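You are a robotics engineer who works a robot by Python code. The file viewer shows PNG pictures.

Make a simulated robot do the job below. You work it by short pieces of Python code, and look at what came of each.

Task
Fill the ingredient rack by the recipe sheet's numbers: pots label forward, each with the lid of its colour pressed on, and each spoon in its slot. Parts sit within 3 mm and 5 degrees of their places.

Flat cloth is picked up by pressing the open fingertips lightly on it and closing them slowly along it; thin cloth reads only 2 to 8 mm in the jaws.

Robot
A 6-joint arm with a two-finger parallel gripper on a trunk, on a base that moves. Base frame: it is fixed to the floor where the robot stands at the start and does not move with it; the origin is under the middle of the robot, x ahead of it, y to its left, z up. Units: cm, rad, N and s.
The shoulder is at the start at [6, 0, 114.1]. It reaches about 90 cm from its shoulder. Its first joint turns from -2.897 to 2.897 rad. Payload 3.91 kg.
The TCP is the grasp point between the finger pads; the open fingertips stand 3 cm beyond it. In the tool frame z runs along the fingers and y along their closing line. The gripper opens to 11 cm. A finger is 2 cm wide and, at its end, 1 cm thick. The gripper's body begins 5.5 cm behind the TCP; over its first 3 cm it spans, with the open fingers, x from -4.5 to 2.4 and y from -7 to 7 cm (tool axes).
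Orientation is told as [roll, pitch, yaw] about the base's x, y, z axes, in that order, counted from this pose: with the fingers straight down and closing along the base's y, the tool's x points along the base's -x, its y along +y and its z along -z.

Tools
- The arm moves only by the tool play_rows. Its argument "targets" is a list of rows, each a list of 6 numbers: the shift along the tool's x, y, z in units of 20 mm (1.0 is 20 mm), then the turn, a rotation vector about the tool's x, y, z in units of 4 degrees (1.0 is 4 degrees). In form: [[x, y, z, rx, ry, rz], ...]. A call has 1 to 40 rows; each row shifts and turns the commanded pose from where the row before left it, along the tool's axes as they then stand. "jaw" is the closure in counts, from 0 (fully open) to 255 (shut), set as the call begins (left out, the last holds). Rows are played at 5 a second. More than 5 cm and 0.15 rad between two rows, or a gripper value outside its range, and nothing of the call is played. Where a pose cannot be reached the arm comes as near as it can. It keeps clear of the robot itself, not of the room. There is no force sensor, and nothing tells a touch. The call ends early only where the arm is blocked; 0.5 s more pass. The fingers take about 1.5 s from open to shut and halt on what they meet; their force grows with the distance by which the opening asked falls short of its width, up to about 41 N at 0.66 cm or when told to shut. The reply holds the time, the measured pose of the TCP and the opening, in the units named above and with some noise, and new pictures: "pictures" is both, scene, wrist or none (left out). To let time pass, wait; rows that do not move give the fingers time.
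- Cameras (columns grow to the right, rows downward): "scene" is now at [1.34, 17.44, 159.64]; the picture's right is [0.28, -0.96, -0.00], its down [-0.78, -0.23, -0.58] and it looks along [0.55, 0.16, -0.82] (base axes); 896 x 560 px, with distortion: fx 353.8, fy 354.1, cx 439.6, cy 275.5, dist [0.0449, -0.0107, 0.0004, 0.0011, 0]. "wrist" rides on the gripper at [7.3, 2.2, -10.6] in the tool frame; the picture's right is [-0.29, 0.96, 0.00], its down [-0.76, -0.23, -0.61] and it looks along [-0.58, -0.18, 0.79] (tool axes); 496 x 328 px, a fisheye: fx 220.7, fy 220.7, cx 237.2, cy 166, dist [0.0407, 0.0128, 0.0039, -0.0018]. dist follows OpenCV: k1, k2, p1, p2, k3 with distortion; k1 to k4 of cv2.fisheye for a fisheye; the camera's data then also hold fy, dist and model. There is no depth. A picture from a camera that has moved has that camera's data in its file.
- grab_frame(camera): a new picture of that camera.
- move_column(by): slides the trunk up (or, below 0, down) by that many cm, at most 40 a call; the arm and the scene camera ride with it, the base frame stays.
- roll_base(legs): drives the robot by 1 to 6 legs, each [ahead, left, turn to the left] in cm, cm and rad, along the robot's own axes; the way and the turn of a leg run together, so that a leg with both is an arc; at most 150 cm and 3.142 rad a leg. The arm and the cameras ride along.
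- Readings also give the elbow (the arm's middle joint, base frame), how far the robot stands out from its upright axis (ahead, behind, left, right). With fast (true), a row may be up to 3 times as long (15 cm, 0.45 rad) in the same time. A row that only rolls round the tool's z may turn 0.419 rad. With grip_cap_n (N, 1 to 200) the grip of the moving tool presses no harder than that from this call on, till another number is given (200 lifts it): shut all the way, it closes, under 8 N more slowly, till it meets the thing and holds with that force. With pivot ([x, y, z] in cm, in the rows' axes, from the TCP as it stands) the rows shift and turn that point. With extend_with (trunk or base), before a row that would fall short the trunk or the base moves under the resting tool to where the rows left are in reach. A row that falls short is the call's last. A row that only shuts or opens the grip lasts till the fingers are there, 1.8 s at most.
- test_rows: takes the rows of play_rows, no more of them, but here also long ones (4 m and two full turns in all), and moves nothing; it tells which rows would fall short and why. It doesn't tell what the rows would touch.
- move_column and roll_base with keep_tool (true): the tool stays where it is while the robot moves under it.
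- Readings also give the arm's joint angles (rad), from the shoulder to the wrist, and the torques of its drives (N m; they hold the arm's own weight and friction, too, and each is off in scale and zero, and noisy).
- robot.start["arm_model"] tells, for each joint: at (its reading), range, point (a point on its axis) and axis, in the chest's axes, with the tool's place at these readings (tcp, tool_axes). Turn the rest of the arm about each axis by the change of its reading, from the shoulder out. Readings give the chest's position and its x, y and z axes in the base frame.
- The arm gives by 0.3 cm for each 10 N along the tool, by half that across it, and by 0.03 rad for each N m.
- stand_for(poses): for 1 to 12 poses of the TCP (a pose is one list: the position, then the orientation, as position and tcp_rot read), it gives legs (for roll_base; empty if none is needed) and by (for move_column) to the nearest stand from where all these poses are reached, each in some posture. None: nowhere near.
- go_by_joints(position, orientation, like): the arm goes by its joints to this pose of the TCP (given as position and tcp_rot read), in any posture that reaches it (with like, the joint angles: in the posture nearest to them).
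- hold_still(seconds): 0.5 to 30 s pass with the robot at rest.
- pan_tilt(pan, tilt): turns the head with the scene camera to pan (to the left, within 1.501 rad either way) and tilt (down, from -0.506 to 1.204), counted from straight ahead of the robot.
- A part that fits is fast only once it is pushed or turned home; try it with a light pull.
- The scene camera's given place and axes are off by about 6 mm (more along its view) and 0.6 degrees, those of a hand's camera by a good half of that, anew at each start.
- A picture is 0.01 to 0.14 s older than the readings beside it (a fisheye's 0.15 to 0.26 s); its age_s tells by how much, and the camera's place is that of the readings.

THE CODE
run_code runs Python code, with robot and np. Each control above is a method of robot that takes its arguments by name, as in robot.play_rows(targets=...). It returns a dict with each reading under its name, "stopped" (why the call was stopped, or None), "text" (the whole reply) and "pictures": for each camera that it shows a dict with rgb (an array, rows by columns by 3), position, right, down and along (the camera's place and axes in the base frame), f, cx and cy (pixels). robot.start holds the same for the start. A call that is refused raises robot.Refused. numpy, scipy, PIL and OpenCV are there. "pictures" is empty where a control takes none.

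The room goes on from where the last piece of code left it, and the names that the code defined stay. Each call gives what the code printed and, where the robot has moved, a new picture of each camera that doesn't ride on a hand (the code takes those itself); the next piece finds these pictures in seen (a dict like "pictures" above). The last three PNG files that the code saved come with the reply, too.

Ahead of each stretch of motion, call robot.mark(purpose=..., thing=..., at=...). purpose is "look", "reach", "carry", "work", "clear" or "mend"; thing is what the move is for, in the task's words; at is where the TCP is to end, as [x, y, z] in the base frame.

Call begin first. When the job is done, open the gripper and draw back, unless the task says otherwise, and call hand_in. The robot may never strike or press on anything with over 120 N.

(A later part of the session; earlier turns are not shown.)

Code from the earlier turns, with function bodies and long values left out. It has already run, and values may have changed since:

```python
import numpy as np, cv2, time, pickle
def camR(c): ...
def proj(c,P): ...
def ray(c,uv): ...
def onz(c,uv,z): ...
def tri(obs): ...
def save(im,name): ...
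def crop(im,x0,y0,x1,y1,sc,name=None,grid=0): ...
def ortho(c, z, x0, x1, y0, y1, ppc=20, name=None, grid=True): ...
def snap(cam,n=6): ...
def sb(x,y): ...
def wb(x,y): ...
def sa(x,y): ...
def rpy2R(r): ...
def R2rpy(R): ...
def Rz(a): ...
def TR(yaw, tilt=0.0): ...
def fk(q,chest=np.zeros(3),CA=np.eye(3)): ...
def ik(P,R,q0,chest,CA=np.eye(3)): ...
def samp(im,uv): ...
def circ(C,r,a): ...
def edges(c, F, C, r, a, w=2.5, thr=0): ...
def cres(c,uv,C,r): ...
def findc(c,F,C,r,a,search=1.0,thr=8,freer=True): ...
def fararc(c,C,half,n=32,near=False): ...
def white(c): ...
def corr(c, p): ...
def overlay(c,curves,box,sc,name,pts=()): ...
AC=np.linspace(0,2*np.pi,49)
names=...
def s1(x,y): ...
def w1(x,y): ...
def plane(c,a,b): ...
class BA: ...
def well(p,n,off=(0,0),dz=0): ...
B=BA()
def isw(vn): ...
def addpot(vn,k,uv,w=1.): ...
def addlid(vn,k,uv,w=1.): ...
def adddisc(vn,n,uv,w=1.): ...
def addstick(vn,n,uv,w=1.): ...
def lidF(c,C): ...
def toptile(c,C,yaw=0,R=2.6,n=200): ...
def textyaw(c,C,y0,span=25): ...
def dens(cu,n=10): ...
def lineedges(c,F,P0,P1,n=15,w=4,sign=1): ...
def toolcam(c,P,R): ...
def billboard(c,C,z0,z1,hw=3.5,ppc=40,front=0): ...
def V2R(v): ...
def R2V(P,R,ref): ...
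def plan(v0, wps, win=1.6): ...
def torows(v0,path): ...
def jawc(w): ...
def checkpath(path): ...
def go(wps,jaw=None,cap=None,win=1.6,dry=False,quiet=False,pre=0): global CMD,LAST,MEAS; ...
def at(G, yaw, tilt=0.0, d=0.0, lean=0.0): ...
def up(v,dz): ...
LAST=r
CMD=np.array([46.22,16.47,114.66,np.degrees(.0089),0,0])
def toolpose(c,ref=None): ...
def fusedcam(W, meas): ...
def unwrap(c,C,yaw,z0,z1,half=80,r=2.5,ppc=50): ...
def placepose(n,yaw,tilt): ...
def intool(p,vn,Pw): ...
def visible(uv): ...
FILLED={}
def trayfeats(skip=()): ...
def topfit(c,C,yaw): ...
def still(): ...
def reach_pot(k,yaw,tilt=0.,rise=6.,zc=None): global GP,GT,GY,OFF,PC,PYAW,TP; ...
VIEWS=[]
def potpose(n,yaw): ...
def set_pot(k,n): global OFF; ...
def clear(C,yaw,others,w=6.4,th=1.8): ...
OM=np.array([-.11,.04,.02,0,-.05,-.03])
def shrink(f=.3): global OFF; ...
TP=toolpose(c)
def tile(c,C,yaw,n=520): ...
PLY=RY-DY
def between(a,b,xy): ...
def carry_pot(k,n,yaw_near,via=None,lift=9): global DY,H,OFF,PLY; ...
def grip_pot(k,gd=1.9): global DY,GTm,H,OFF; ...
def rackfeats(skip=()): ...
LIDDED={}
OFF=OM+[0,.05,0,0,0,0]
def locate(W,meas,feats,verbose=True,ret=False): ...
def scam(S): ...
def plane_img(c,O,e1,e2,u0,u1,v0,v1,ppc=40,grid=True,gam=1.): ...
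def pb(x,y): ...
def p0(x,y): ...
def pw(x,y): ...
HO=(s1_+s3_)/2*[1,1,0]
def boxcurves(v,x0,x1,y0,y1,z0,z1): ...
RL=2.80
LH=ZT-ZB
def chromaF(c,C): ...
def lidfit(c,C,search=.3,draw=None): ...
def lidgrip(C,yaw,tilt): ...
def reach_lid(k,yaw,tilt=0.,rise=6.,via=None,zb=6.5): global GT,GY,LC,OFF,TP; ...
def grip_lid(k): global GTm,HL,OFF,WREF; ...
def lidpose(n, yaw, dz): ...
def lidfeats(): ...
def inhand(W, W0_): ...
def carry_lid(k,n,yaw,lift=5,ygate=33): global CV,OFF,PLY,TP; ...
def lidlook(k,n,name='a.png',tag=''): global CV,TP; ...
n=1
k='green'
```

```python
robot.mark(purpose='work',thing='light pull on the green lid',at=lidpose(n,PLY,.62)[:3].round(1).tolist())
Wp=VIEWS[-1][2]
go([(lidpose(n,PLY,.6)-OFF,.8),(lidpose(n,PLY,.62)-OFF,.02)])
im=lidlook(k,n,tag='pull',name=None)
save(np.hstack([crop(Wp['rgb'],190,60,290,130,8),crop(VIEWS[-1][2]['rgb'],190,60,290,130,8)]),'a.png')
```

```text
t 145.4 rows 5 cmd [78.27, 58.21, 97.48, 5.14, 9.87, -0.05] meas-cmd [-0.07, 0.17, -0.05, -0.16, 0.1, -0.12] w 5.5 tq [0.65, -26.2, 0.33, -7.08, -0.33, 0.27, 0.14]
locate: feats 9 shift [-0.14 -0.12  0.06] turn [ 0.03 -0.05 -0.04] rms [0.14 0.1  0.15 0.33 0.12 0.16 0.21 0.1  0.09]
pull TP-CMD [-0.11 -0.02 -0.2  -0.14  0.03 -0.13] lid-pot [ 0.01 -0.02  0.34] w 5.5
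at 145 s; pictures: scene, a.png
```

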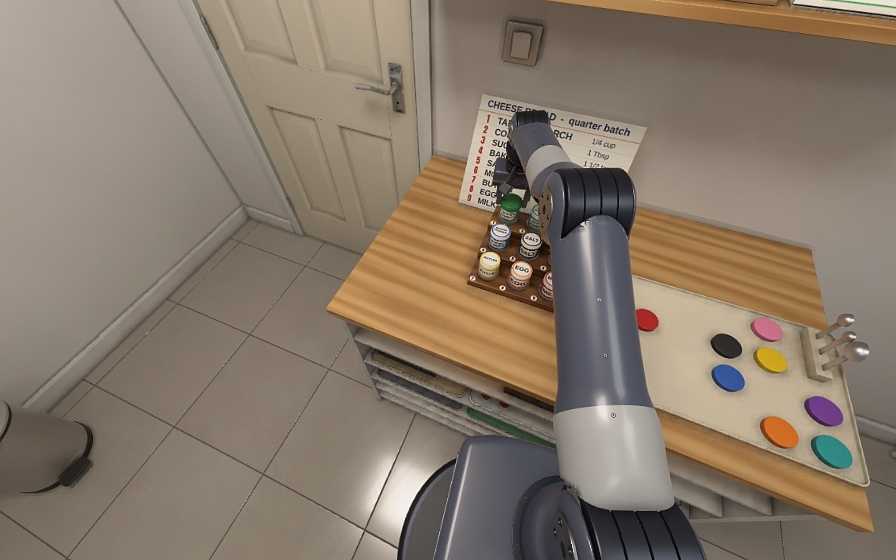

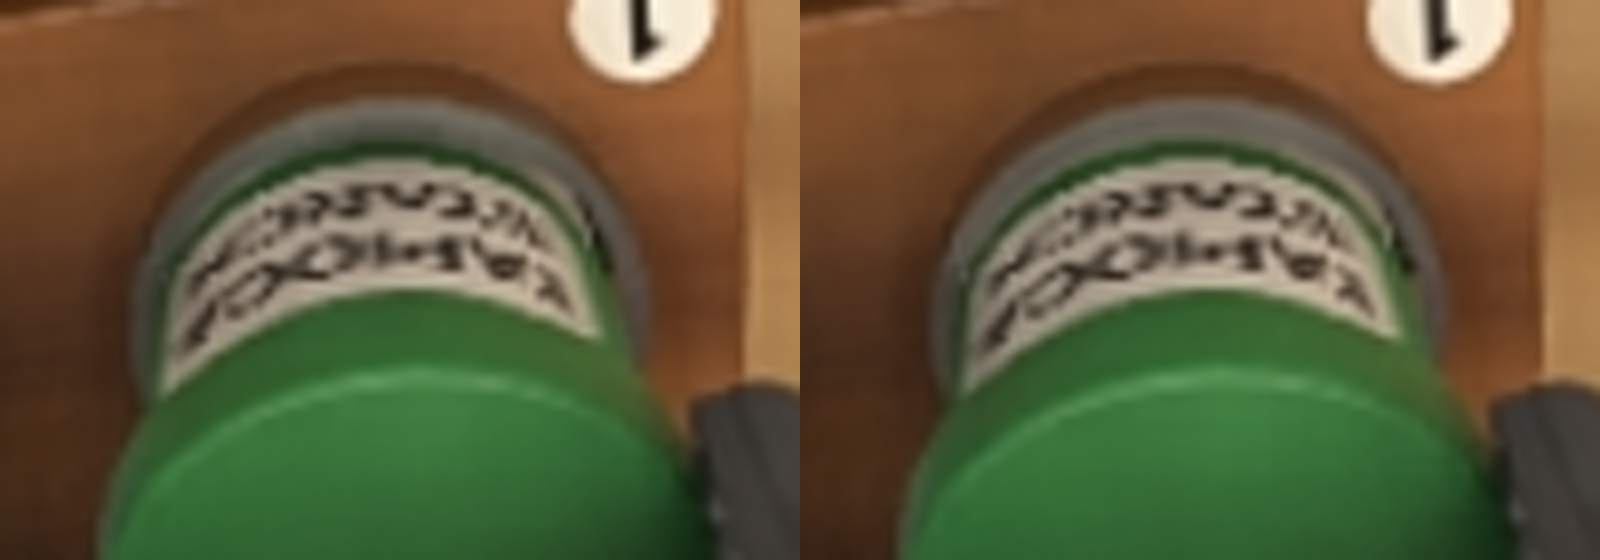

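```python
go([(lidpose(n,PLY,.88)-OFF,.4),(lidpose(n,PLY,.9)-OFF,.01)])
im=lidlook(k,n,tag='pull',name=None)
def labelshift(Wa,Wb,ca,n):
    # how far the pot's wall has moved in the picture; 0 if it came along with the lid
    C=FILLED[n]; fl=well(B.p,n)[2]; a=fararc(ca,C,.7,15,near=True); z=np.arange(1.3,3.3,.1)
    def grid(dz): return proj(ca,np.stack([circ(np.r_[C[:2],fl+zz+dz],2.5,a) for zz in z]))
    from scipy.ndimage import gaussian_filter
    A=gaussian_filter(Wa['rgb'].mean(2),.7); Bm=gaussian_filter(Wb['rgb'].mean(2),.7); ref=samp(A,grid(0)); ds=np.arange(-.9,.41,.05)
    sc=[np.corrcoef(ref.ravel(),samp(Bm,grid(d)).ravel())[0,1] for d in ds]; return round(float(ds[np.argmax(sc)]),2),round(max(sc),3)
vp=[v for v in VIEWS if v[0]=='lpress2'][-1]
print(labelshift(vp[2],VIEWS[-1][2],vp[4],1))
save(np.hstack([crop(Wp['rgb'],190,60,290,130,8),crop(VIEWS[-1][2]['rgb'],190,60,290,130,8)]),'a.png')
```

```text
t 146.9 rows 5 cmd [78.27, 58.21, 97.76, 5.14, 9.87, -0.05] meas-cmd [-0.05, 0.2, 0.09, -0.16, -0.07, 0.05] w 5.5 tq [0.57, -25.6, 0.23, -8.23, -0.05, -0.05, 0.1]
locate: feats 9 shift [-0.13  0.05 -0.07] turn [-0.03 -0.05 -0.04] rms [0.12 0.16 0.15 0.19 0.14 0.13 0.19 0.13 0.12]
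pull TP-CMD [-0.13 -0.01  0.1  -0.16 -0.05  0.1 ] lid-pot [-0.01 -0.02  0.93] w 5.5
(0.0, np.float64(0.974))
at 147 s; pictures: scene, a.png
```

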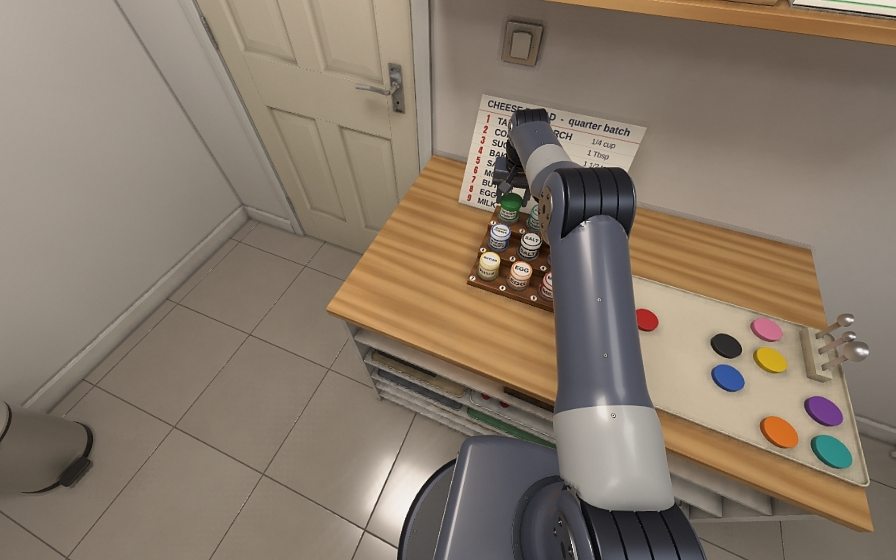

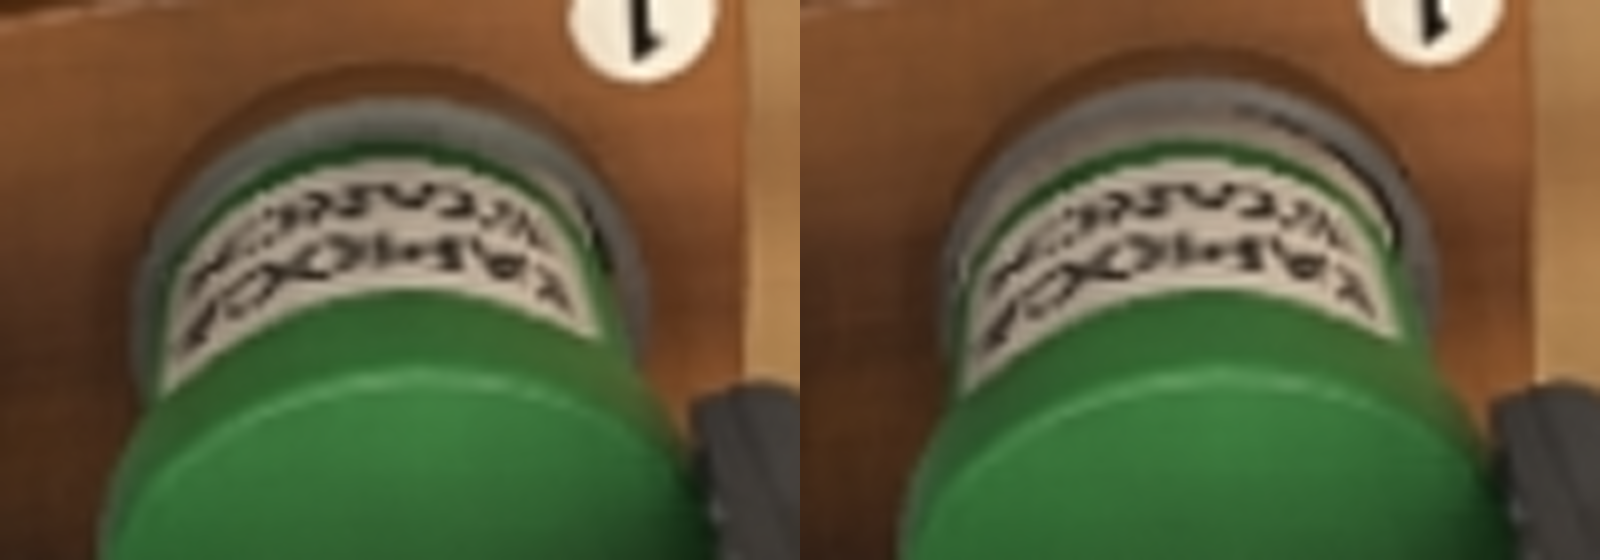

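```python
def release_lid(k,n):
    robot.mark(purpose='work',thing='seat the '+names[k]+' pot',at=lidpose(n,PLY,.18)[:3].round(1).tolist())
    go([(lidpose(n,PLY,-.05)-OFF,.6)],quiet=True)
    robot.mark(purpose='clear',thing=k+' lid',at=up(CMD,3.5)[:3].round(1).tolist())
    go([],jaw=jawc(6.8))
    W=snap('wrist',5); c=locate(W,MEAS,[f for f in lidfeats() if np.linalg.norm(f[1]-FILLED[n])>1]); VIEWS.append(('lset',k,W,MEAS.copy(),c))
    C=FILLED[n]+[0,0,.18]; LIDDED[n]=C
    overlay(c,[circ(C,RL,AC),circ(C-[0,0,LH],RL,AC)],(160,50,320,190),4.5,'b.png')
release_lid('green',1)
reach_lid('teal',-8,0,rise=3.5)
```

```text
t 148.6 rows 1 cmd [78.27, 58.21, 96.81, 5.14, 9.87, -0.05] meas-cmd [0.05, 0.07, -0.0, -0.16, -0.07, 0.17] w 6.78 tq [-0.17, -25.88, 0.17, -7.8, -0.04, -0.03, 0.15]
locate: feats 8 shift [-0.09  0.02  0.05] turn [ 0.09 -0.01  0.  ] rms [0.12 0.15 0.17 0.21 0.17 0.17 0.13 0.1 ]
t 154.0 rows 23 cmd [42.28, -11.23, 88.37, -8.0, 0.05, 0.03] meas-cmd [-0.04, 0.15, 0.16, -0.14, 0.18, -0.03] w 6.78 tq [-0.2, -23.52, 0.27, -5.92, -0.04, 0.05, 0.19]
locate: feats 4 shift [-0.22 -0.05  0.01] turn [ 0.02 -0.12  0.  ] rms [0.13 0.17 0.14 0.31]
OFF [-0.25 -0.13  0.1  -0.19  0.1   0.  ] lid d [-0.03 -0.02  0.  ] 2.748 0.25 30 26
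at 154 s; pictures: scene, b.png, a.png
```

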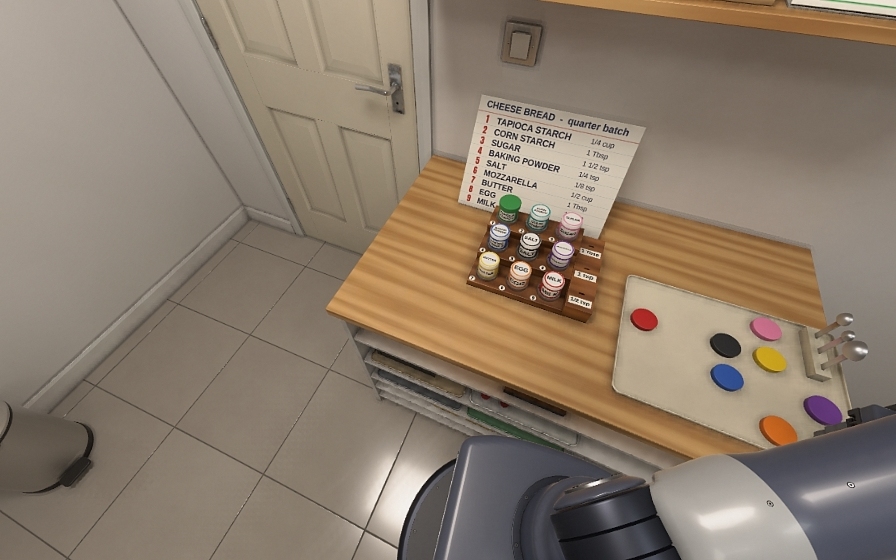

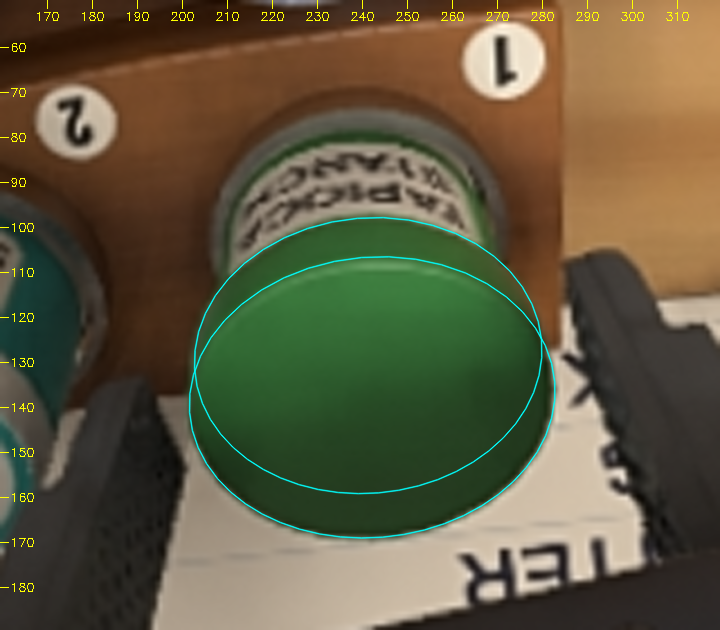

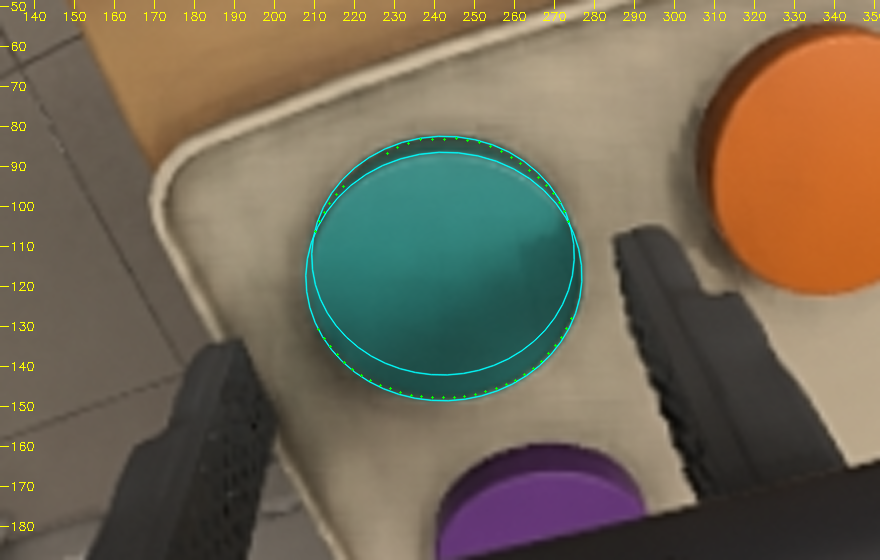

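```python
c=VIEWS[-1][4]; e1=Rz(np.radians(-8))[:,0]; e2=Rz(np.radians(-8))[:,1]
save(np.hstack([plane_img(c,np.r_[LC[:2],z],-e2,e1,1,7,-3,3,100) for z in(82.27,82.95)]),'a.png')
```

```text
at 154 s; pictures: a.png
```

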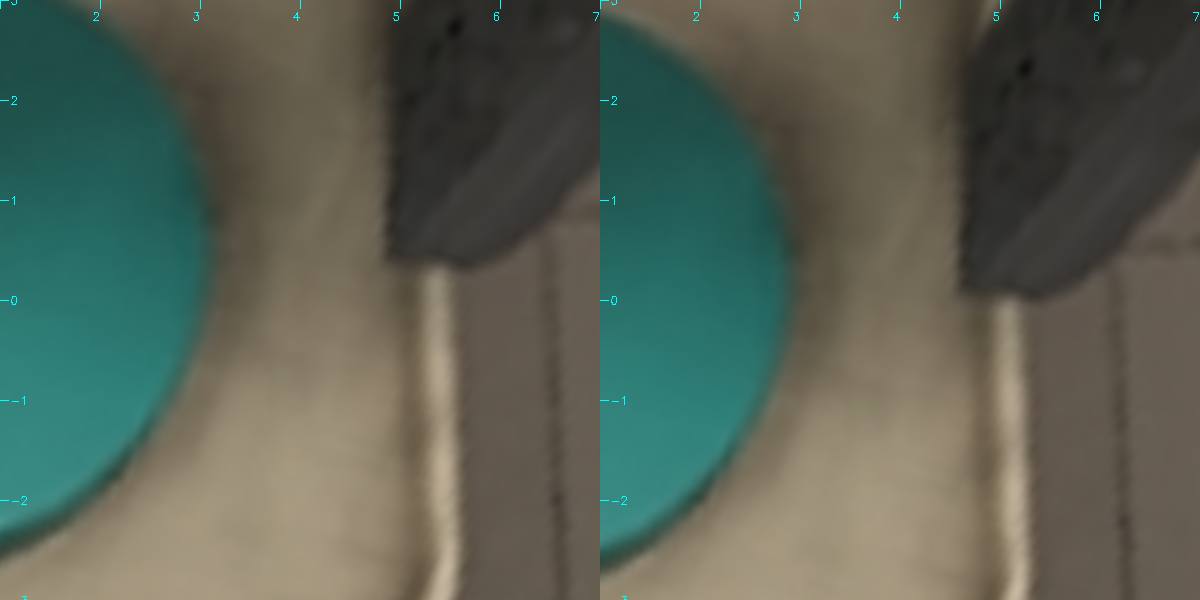

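```python
grip_lid('teal'); carry_lid('teal',2,-5)
```

```text
t 156.5 rows 2 cmd [42.31, -11.17, 85.39, -7.92, -0.01, 0.02] meas-cmd [-0.18, 0.02, 0.16, -0.21, 0.18, -0.07] w 5.52 tq [-0.58, -23.34, 0.28, -5.32, 0.02, 0.04, 0.17]
locate: feats 3 shift [-0.01  0.07  0.01] turn [-0.03  0.01  0.01] rms [0.13 0.12 0.14]
grip OFF [-0.16  0.02  0.19 -0.26  0.1  -0.14] HL [ 0.02 -0.01  2.23] moved [-0.01  0.04  0.  ] 2.76 0.2 25 21
t 161.7 rows 22 cmd [78.16, 50.2, 99.07, -5.0, 0.14, -0.09] meas-cmd [-0.25, 0.01, 0.18, -0.16, -0.25, -0.19] w 5.52 tq [-0.1, -25.82, 0.28, -8.2, 0.07, 0.2, 0.16]
locate: feats 9 shift [0.07 0.02 0.08] turn [-0.09 -0.03 -0.02] rms [0.16 0.19 0.14 0.15 0.19 0.25 0.1  0.1  0.26]
OFF [-0.12  0.1   0.1  -0.2  -0.16 -0.12] lid-pot [-0.01  0.02  2.21] tilt err [-0.11 -0.09] w 5.52
at 162 s; pictures: scene, b.png, a.png
```

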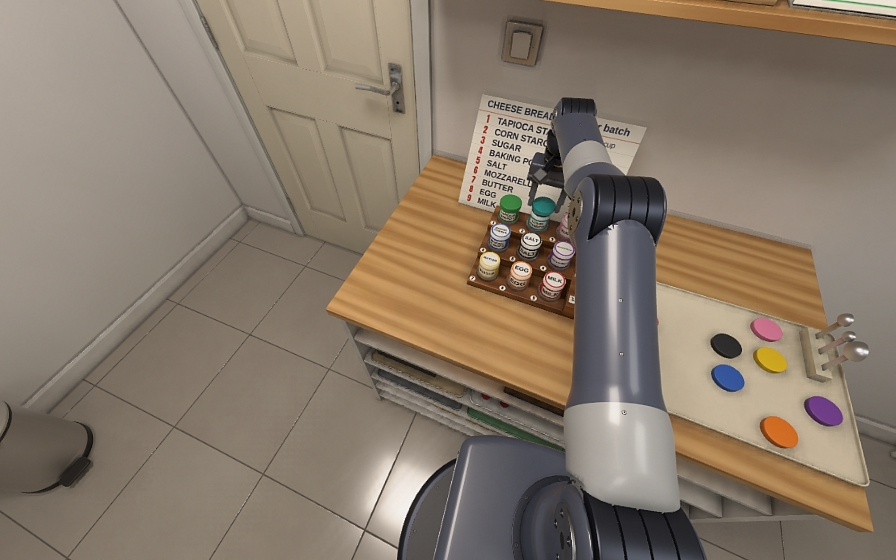

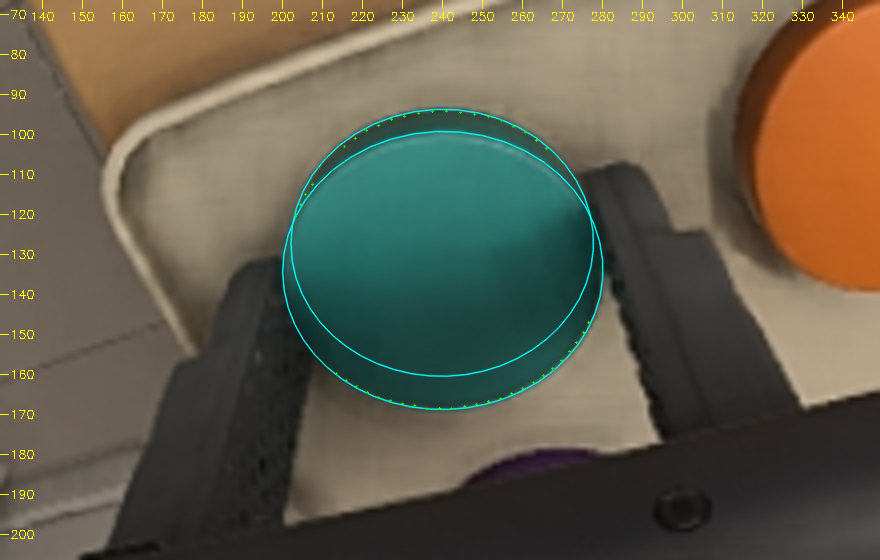

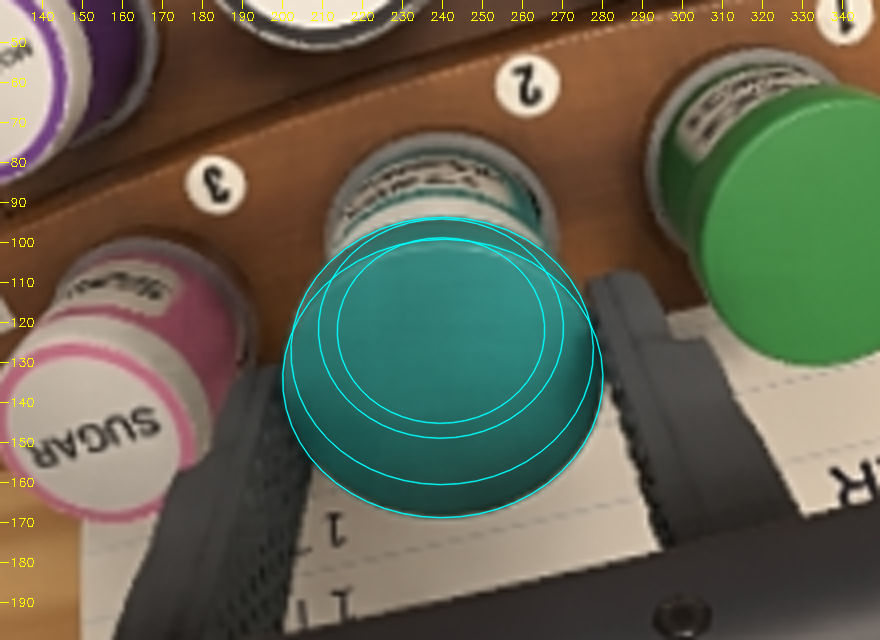

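```python
def press_lid(k,n,depth=1.3):
    shrink(.5)
    robot.mark(purpose='work',thing='press the '+k+' lid home',at=lidpose(n,PLY,.18)[:3].round(1).tolist())
    go([(lidpose(n,PLY,LH+.4)-OFF,.7),(lidpose(n,PLY,-depth+.03)-OFF,.6),(lidpose(n,PLY,-depth)-OFF,.02)])
    i1=lidlook(k,n,tag='press',name=None); vp=VIEWS[-1]; d1=(TP[:3]+V2R(TP)@HL-FILLED[n])
    if d1[2]>.4 or np.hypot(*d1[:2])>.2: save(i1,'a.png'); raise RuntimeError('not home')
    robot.mark(purpose='work',thing='light pull on the '+k+' lid',at=lidpose(n,PLY,.8)[:3].round(1).tolist())
    go([(lidpose(n,PLY,.8)-OFF,.9),(lidpose(n,PLY,.82)-OFF,.01)])
    i2=lidlook(k,n,tag='pull',name=None); d2=(TP[:3]+V2R(TP)@HL-FILLED[n]); ls=labelshift(vp[2],VIEWS[-1][2],vp[4],n)
    print('rise',round(d2[2]-d1[2],2),'label shift',ls)
    save(np.vstack([np.hstack([crop(vp[2]['rgb'],190,60,290,125,7),crop(VIEWS[-1][2]['rgb'],190,60,290,125,7)]),np.hstack([i1[:,10:710],i2[:,10:710]])]),'a.png')
    return d2[2]-d1[2],ls
press_lid('teal',2)
```

```text
t 163.5 rows 9 cmd [78.17, 50.22, 95.6, -4.9, 0.19, -0.05] meas-cmd [-0.11, 0.08, 1.5, 0.09, -0.02, -0.24] w 5.52 tq [0.76, -11.29, 0.32, -1.32, -0.27, -0.81, 0.09]
locate: feats 9 shift [-0.06  0.05 -0.03] turn [-0.09 -0.1   0.01] rms [0.22 0.16 0.19 0.13 0.19 0.25 0.13 0.1  0.27]
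press TP-CMD [-0.1   0.05  1.49  0.08  0.   -0.13] lid-pot [ 0.02 -0.02  0.13] w 5.52
t 164.8 rows 6 cmd [78.17, 50.22, 97.72, -4.9, 0.19, -0.05] meas-cmd [-0.01, 0.12, 0.26, 0.2, -0.31, -0.12] w 5.52 tq [-0.23, -26.0, 0.29, -7.99, -0.16, 0.11, 0.18]
locate: feats 9 shift [-0.12 -0.03  0.08] turn [-0.11 -0.07 -0.  ] rms [0.2  0.17 0.15 0.15 0.16 0.26 0.15 0.14 0.25]
pull TP-CMD [-0.04 -0.    0.15  0.15 -0.2  -0.13] lid-pot [ 0.07 -0.07  0.91] w 5.52
rise 0.78 label shift (0.0, np.float64(0.945))
at 165 s; pictures: scene, a.png
```

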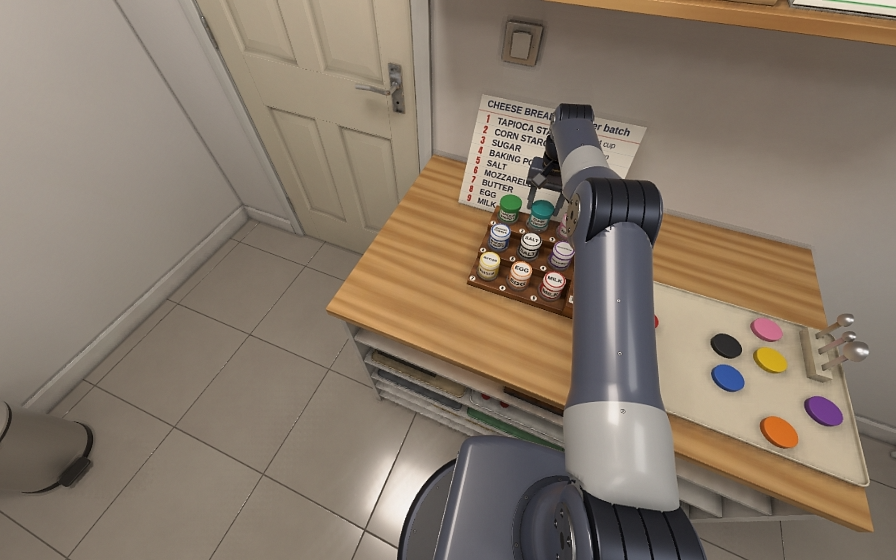

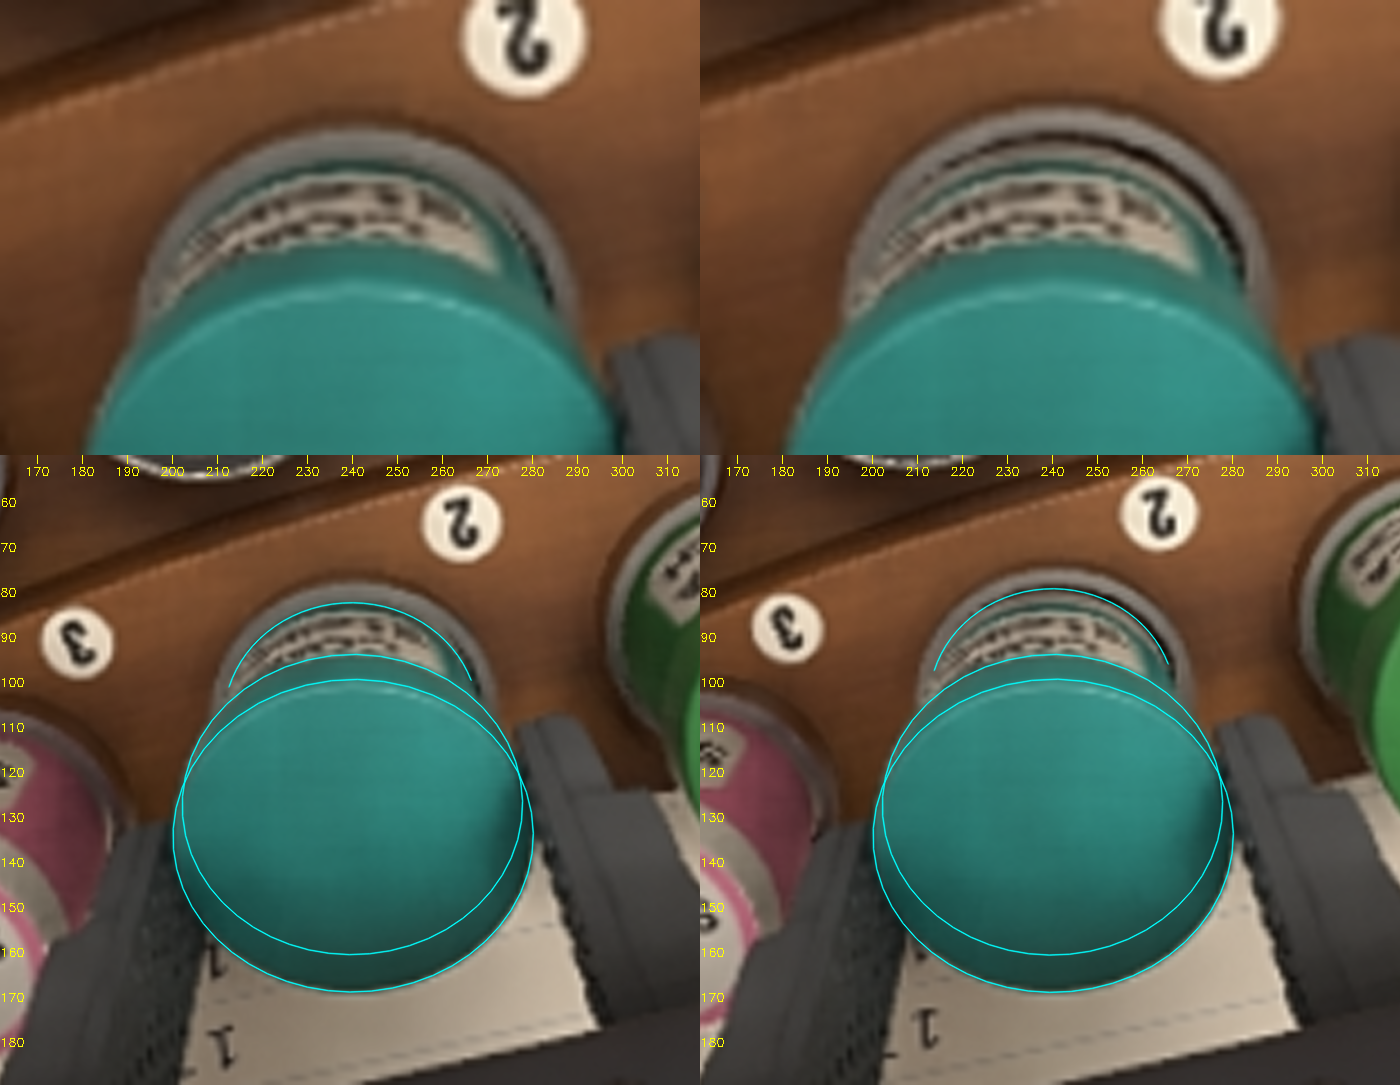

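```python
release_lid('teal',2)
reach_lid('pink',-30,10,rise=3.5,via=(74.5,34,99.8))
```

```text
t 166.5 rows 1 cmd [78.17, 50.22, 96.85, -4.9, 0.19, -0.05] meas-cmd [-0.02, 0.15, 0.19, 0.03, -0.08, 0.22] w 6.83 tq [-0.48, -26.57, 0.31, -7.48, -0.05, -0.01, 0.2]
locate: feats 9 shift [-0.13  0.09  0.03] turn [-0.08 -0.04 -0.06] rms [0.22 0.14 0.18 0.13 0.22 0.25 0.12 0.11 0.23]
t 170.8 rows 18 cmd [66.6, -4.97, 88.5, -30.0, 10.05, 0.03] meas-cmd [-0.13, 0.23, 0.09, -0.08, 0.15, -0.03] w 6.83 tq [-0.13, -26.46, 0.26, -7.13, -0.02, -0.2, 0.18]
locate: feats 2 shift [-0.18  0.08  0.04] turn [-0.05 -0.04  0.03] rms [0.2  0.33]
OFF [-0.17 -0.08  0.09 -0.16  0.13 -0.05] lid d [0.02 0.   0.  ] 2.818 0.21 30 30
at 171 s; pictures: scene, b.png, a.png
```

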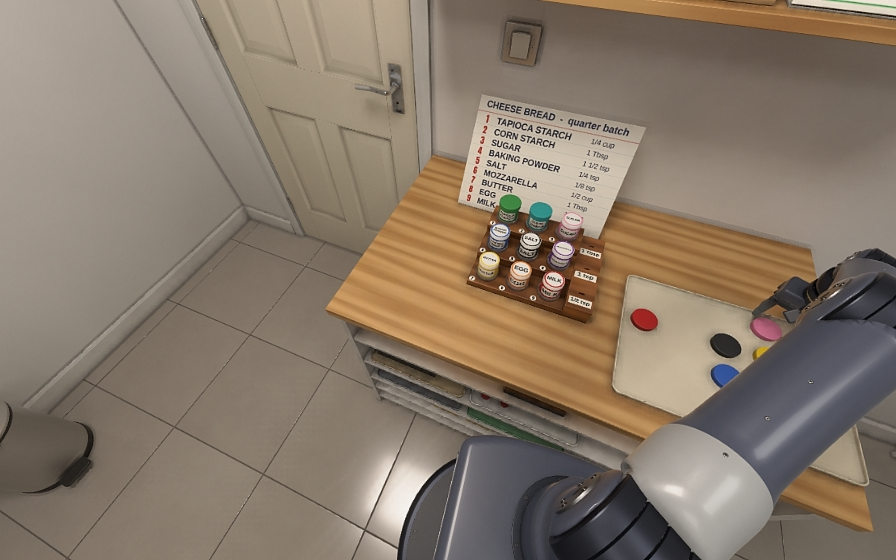

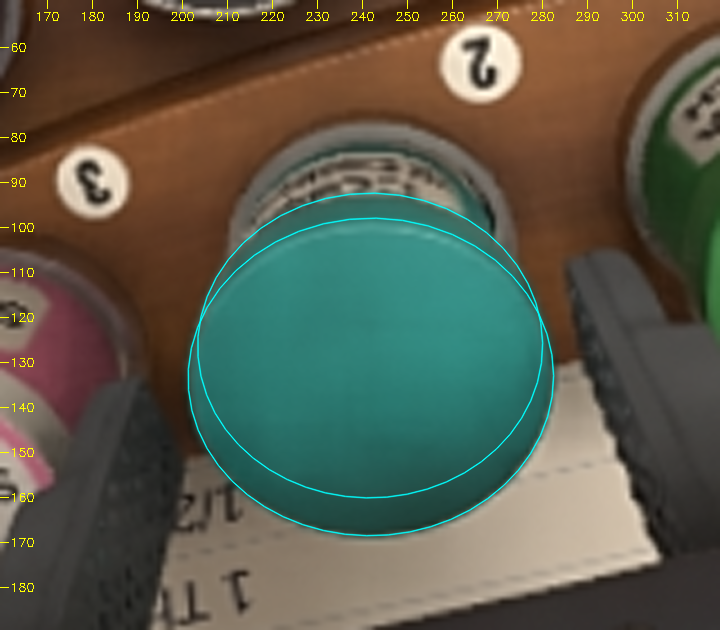

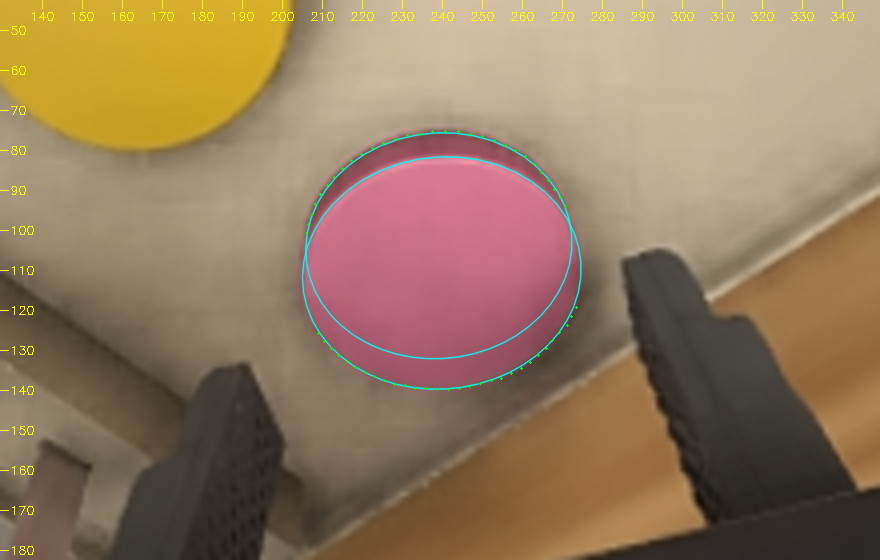

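```python
c=VIEWS[-1][4]; CPK=c
crop(c['rgb'],0,60,260,328,4,'a.png',10)
hy=np.radians(-5.68); e1=Rz(hy)[:,0]; e2=Rz(hy)[:,1]
save(plane_img(c,HO,e1,[0,0,1],-8,8,81,97,60),'b.png')
g=lidgrip(LC,GY,GT); R=V2R(g)
for nm,x,r_,z in[('big',-4,2.05,92.3),('small',0,1.2,91.4),('mid',4,1.45,91.7)]:
    p=R.T@(HO+e1*x+[0,0,z]-g[:3]); d=np.maximum(np.abs(p-[0,0,-8.5])-[2.4,5.5,3],0); print(nm,p.round(1),np.linalg.norm(d)-r_)
```

```text
big [  1.4 -10.6  -7.1] 3.0772950503205356
small [-2.  -9.  -5.6] 2.2799651571702357
mid [-5.7 -7.3 -5.2] 2.3077947780345065
at 171 s; pictures: a.png, b.png
```

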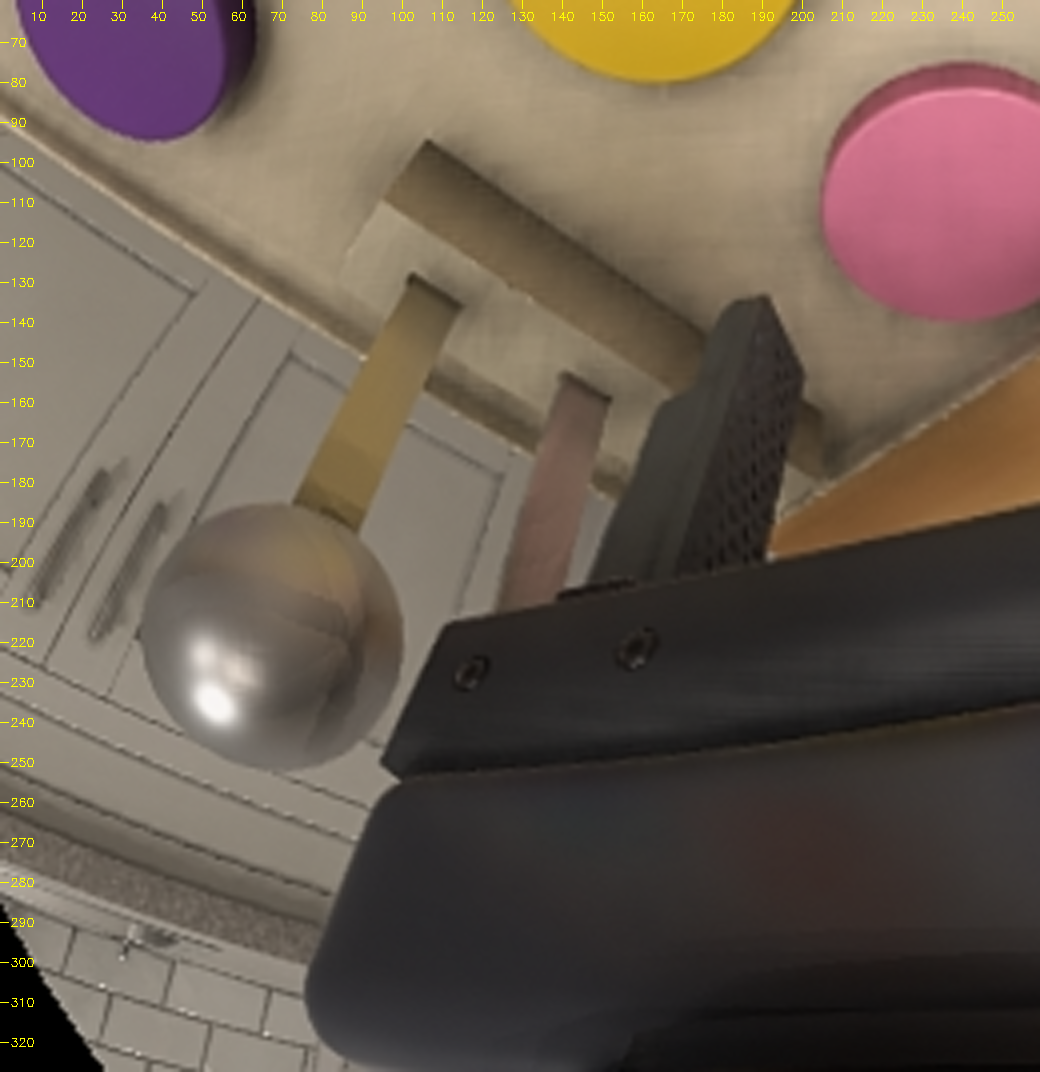

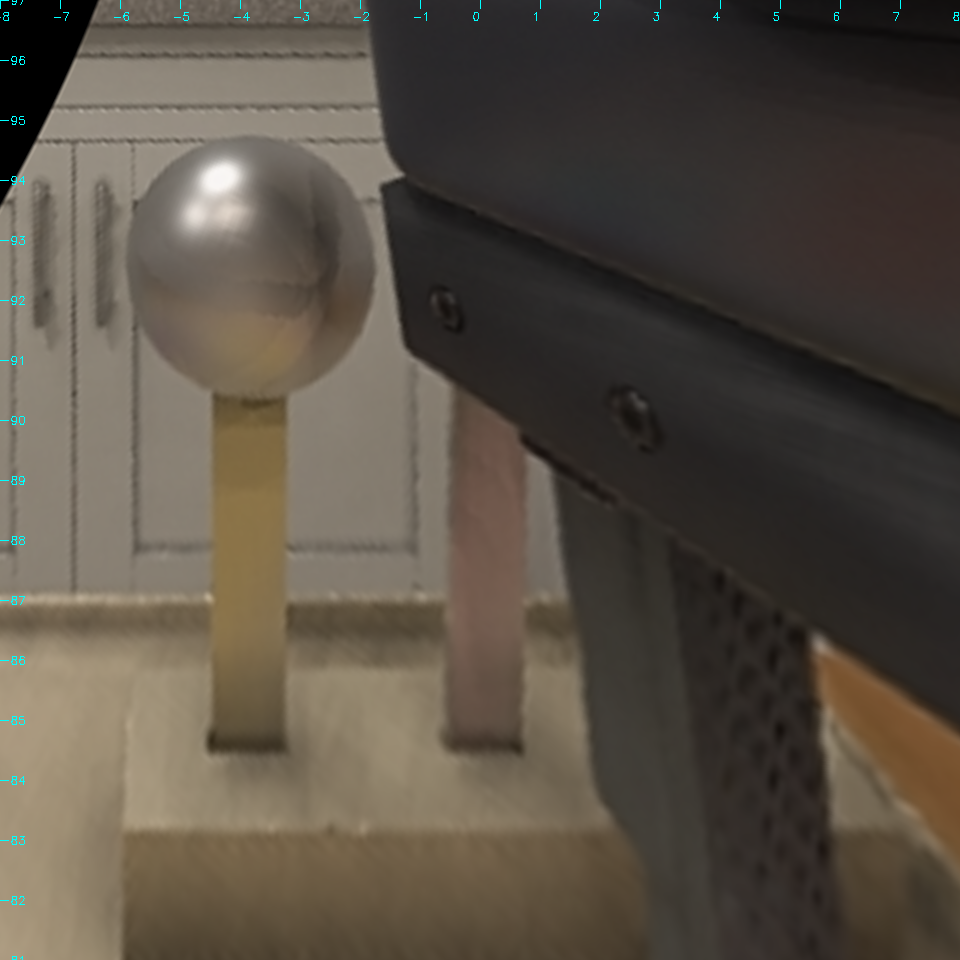

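```python
grip_lid('pink'); carry_lid('pink',3,-10,ygate=30)
```

```text
t 172.9 rows 2 cmd [66.65, -4.92, 85.52, -29.94, 9.98, 0.04] meas-cmd [-0.07, 0.18, 0.07, -0.2, -0.18, -0.04] w 5.5 tq [-0.3, -26.75, 0.34, -7.14, 0.03, -0.16, 0.19]
locate: feats 1 shift [-0.05  0.04 -0.04] turn [-0.01 -0.03 -0.02] rms [0.14]
grip OFF [-0.08  0.08  0.12 -0.21 -0.18 -0.08] HL [-0.12 -0.01  2.35] moved [0.11 0.04 0.  ] 2.819 0.14 26 27
t 177.0 rows 17 cmd [76.94, 42.33, 99.14, -10.0, 9.85, -0.01] meas-cmd [-0.06, 0.19, 0.14, -0.03, -0.22, 0.13] w 5.5 tq [0.05, -23.91, 0.32, -7.86, 0.07, -0.07, 0.13]
locate: feats 6 shift [-0.01 -0.07 -0.08] turn [0.02 0.05 0.02] rms [0.25 0.19 0.21 0.14 0.34 0.28]
OFF [-0.09  0.15  0.14 -0.01 -0.18  0.07] lid-pot [0.01 0.05 2.25] tilt err [-0.13  0.1 ] w 5.5
at 177 s; pictures: scene, b.png, a.png
```

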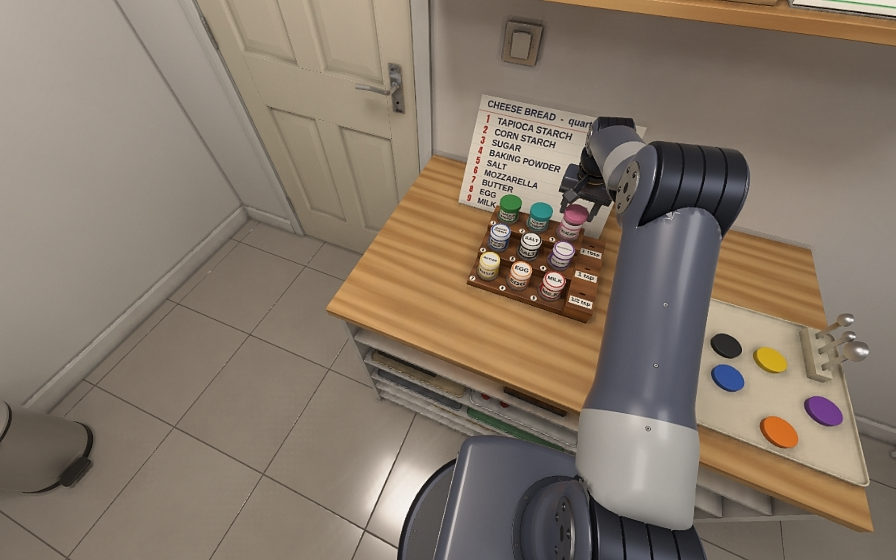

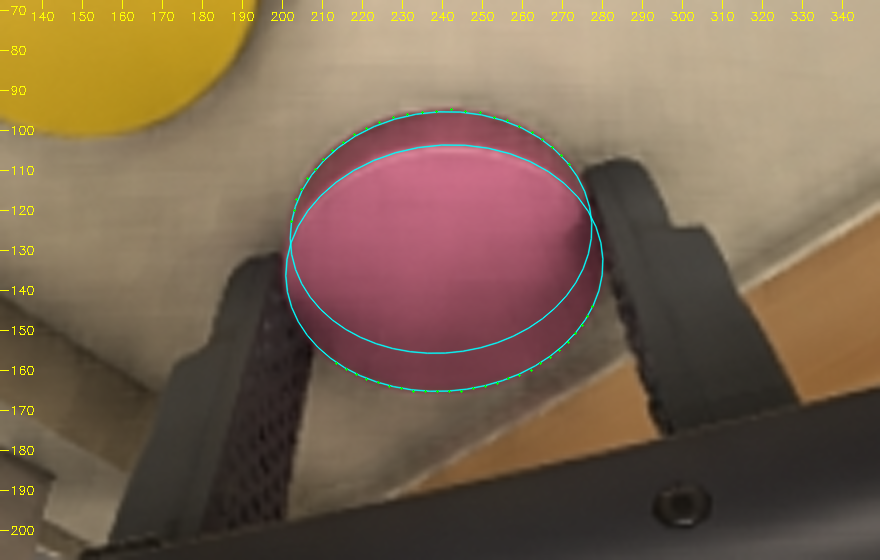

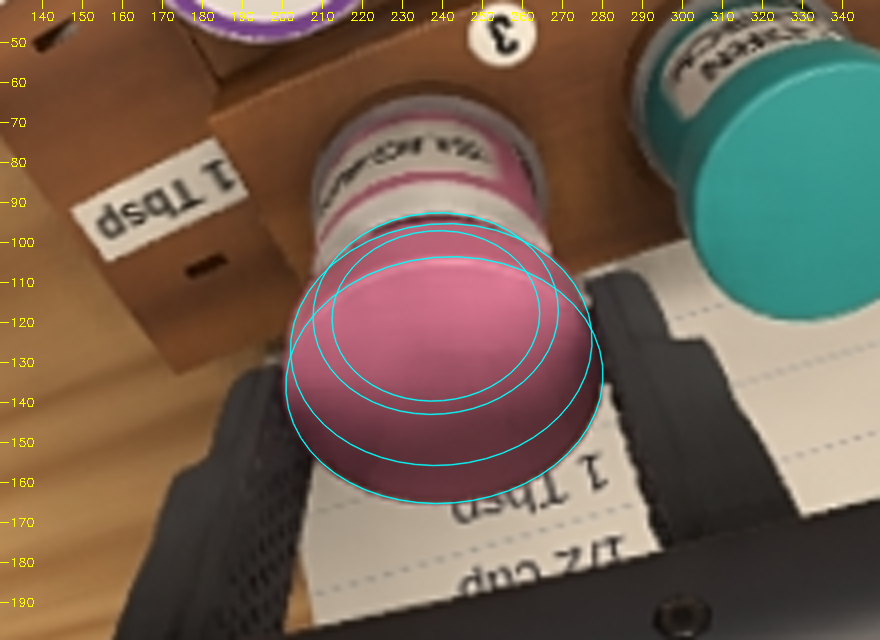

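```python
def press_lid(k,n,depth=1.3):
    shrink(.5)
    robot.mark(purpose='work',thing='press the '+k+' lid home',at=lidpose(n,PLY,.18)[:3].round(1).tolist())
    go([(lidpose(n,PLY,LH+.4)-OFF,.7),(lidpose(n,PLY,-depth+.03)-OFF,.6),(lidpose(n,PLY,-depth)-OFF,.02)])
    i1=lidlook(k,n,tag='press',name=None); vp=VIEWS[-1]; d1=(TP[:3]+V2R(TP)@HL-FILLED[n])
    if d1[2]>.4 or np.hypot(*d1[:2])>.2: save(i1,'a.png'); raise RuntimeError('not home')
    robot.mark(purpose='work',thing='light pull on the '+k+' lid',at=lidpose(n,PLY,.7)[:3].round(1).tolist())
    go([(lidpose(n,PLY,.66)-OFF,.9),(lidpose(n,PLY,.68)-OFF,.01)])
    i2=lidlook(k,n,tag='pull',name=None); d2=(TP[:3]+V2R(TP)@HL-FILLED[n]); ls=labelshift(vp[2],VIEWS[-1][2],vp[4],n)
    print('rise',round(d2[2]-d1[2],2),'label shift',ls)
    save(np.vstack([np.hstack([crop(vp[2]['rgb'],190,60,290,125,7),crop(VIEWS[-1][2]['rgb'],190,60,290,125,7)]),np.hstack([i1[:,10:710],i2[:,10:710]])]),'a.png')
    return d2[2]-d1[2],ls
press_lid('pink',3)
```

```text
t 179.0 rows 9 cmd [76.93, 42.33, 95.65, -9.99, 9.91, -0.07] meas-cmd [0.06, 0.17, 1.42, -0.09, 0.63, 0.01] w 5.5 tq [1.27, -8.6, 0.41, -0.23, -0.25, 0.39, 0.21]
locate: feats 6 shift [-0.14  0.05 -0.01] turn [-0.03 -0.05 -0.03] rms [0.19 0.22 0.24 0.13 0.18 0.3 ]
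press TP-CMD [-0.05  0.02  1.39 -0.1   0.65  0.06] lid-pot [ 0.08 -0.08  0.02] w 5.5
t 180.3 rows 6 cmd [76.93, 42.33, 97.63, -9.99, 9.91, -0.07] meas-cmd [-0.08, 0.15, 0.3, -0.15, 0.29, -0.11] w 5.5 tq [-0.19, -23.35, 0.41, -7.28, -0.2, 0.3, 0.21]
locate: feats 5 shift [-0.11  0.    0.11] turn [-0.03 -0.01  0.01] rms [0.2  0.23 0.21 0.13 0.34]
pull TP-CMD [-0.07 -0.01  0.15 -0.21  0.31 -0.14] lid-pot [ 0.05 -0.1   0.75] w 5.5
rise 0.73 label shift (0.0, np.float64(0.968))
at 180 s; pictures: scene, a.png
```

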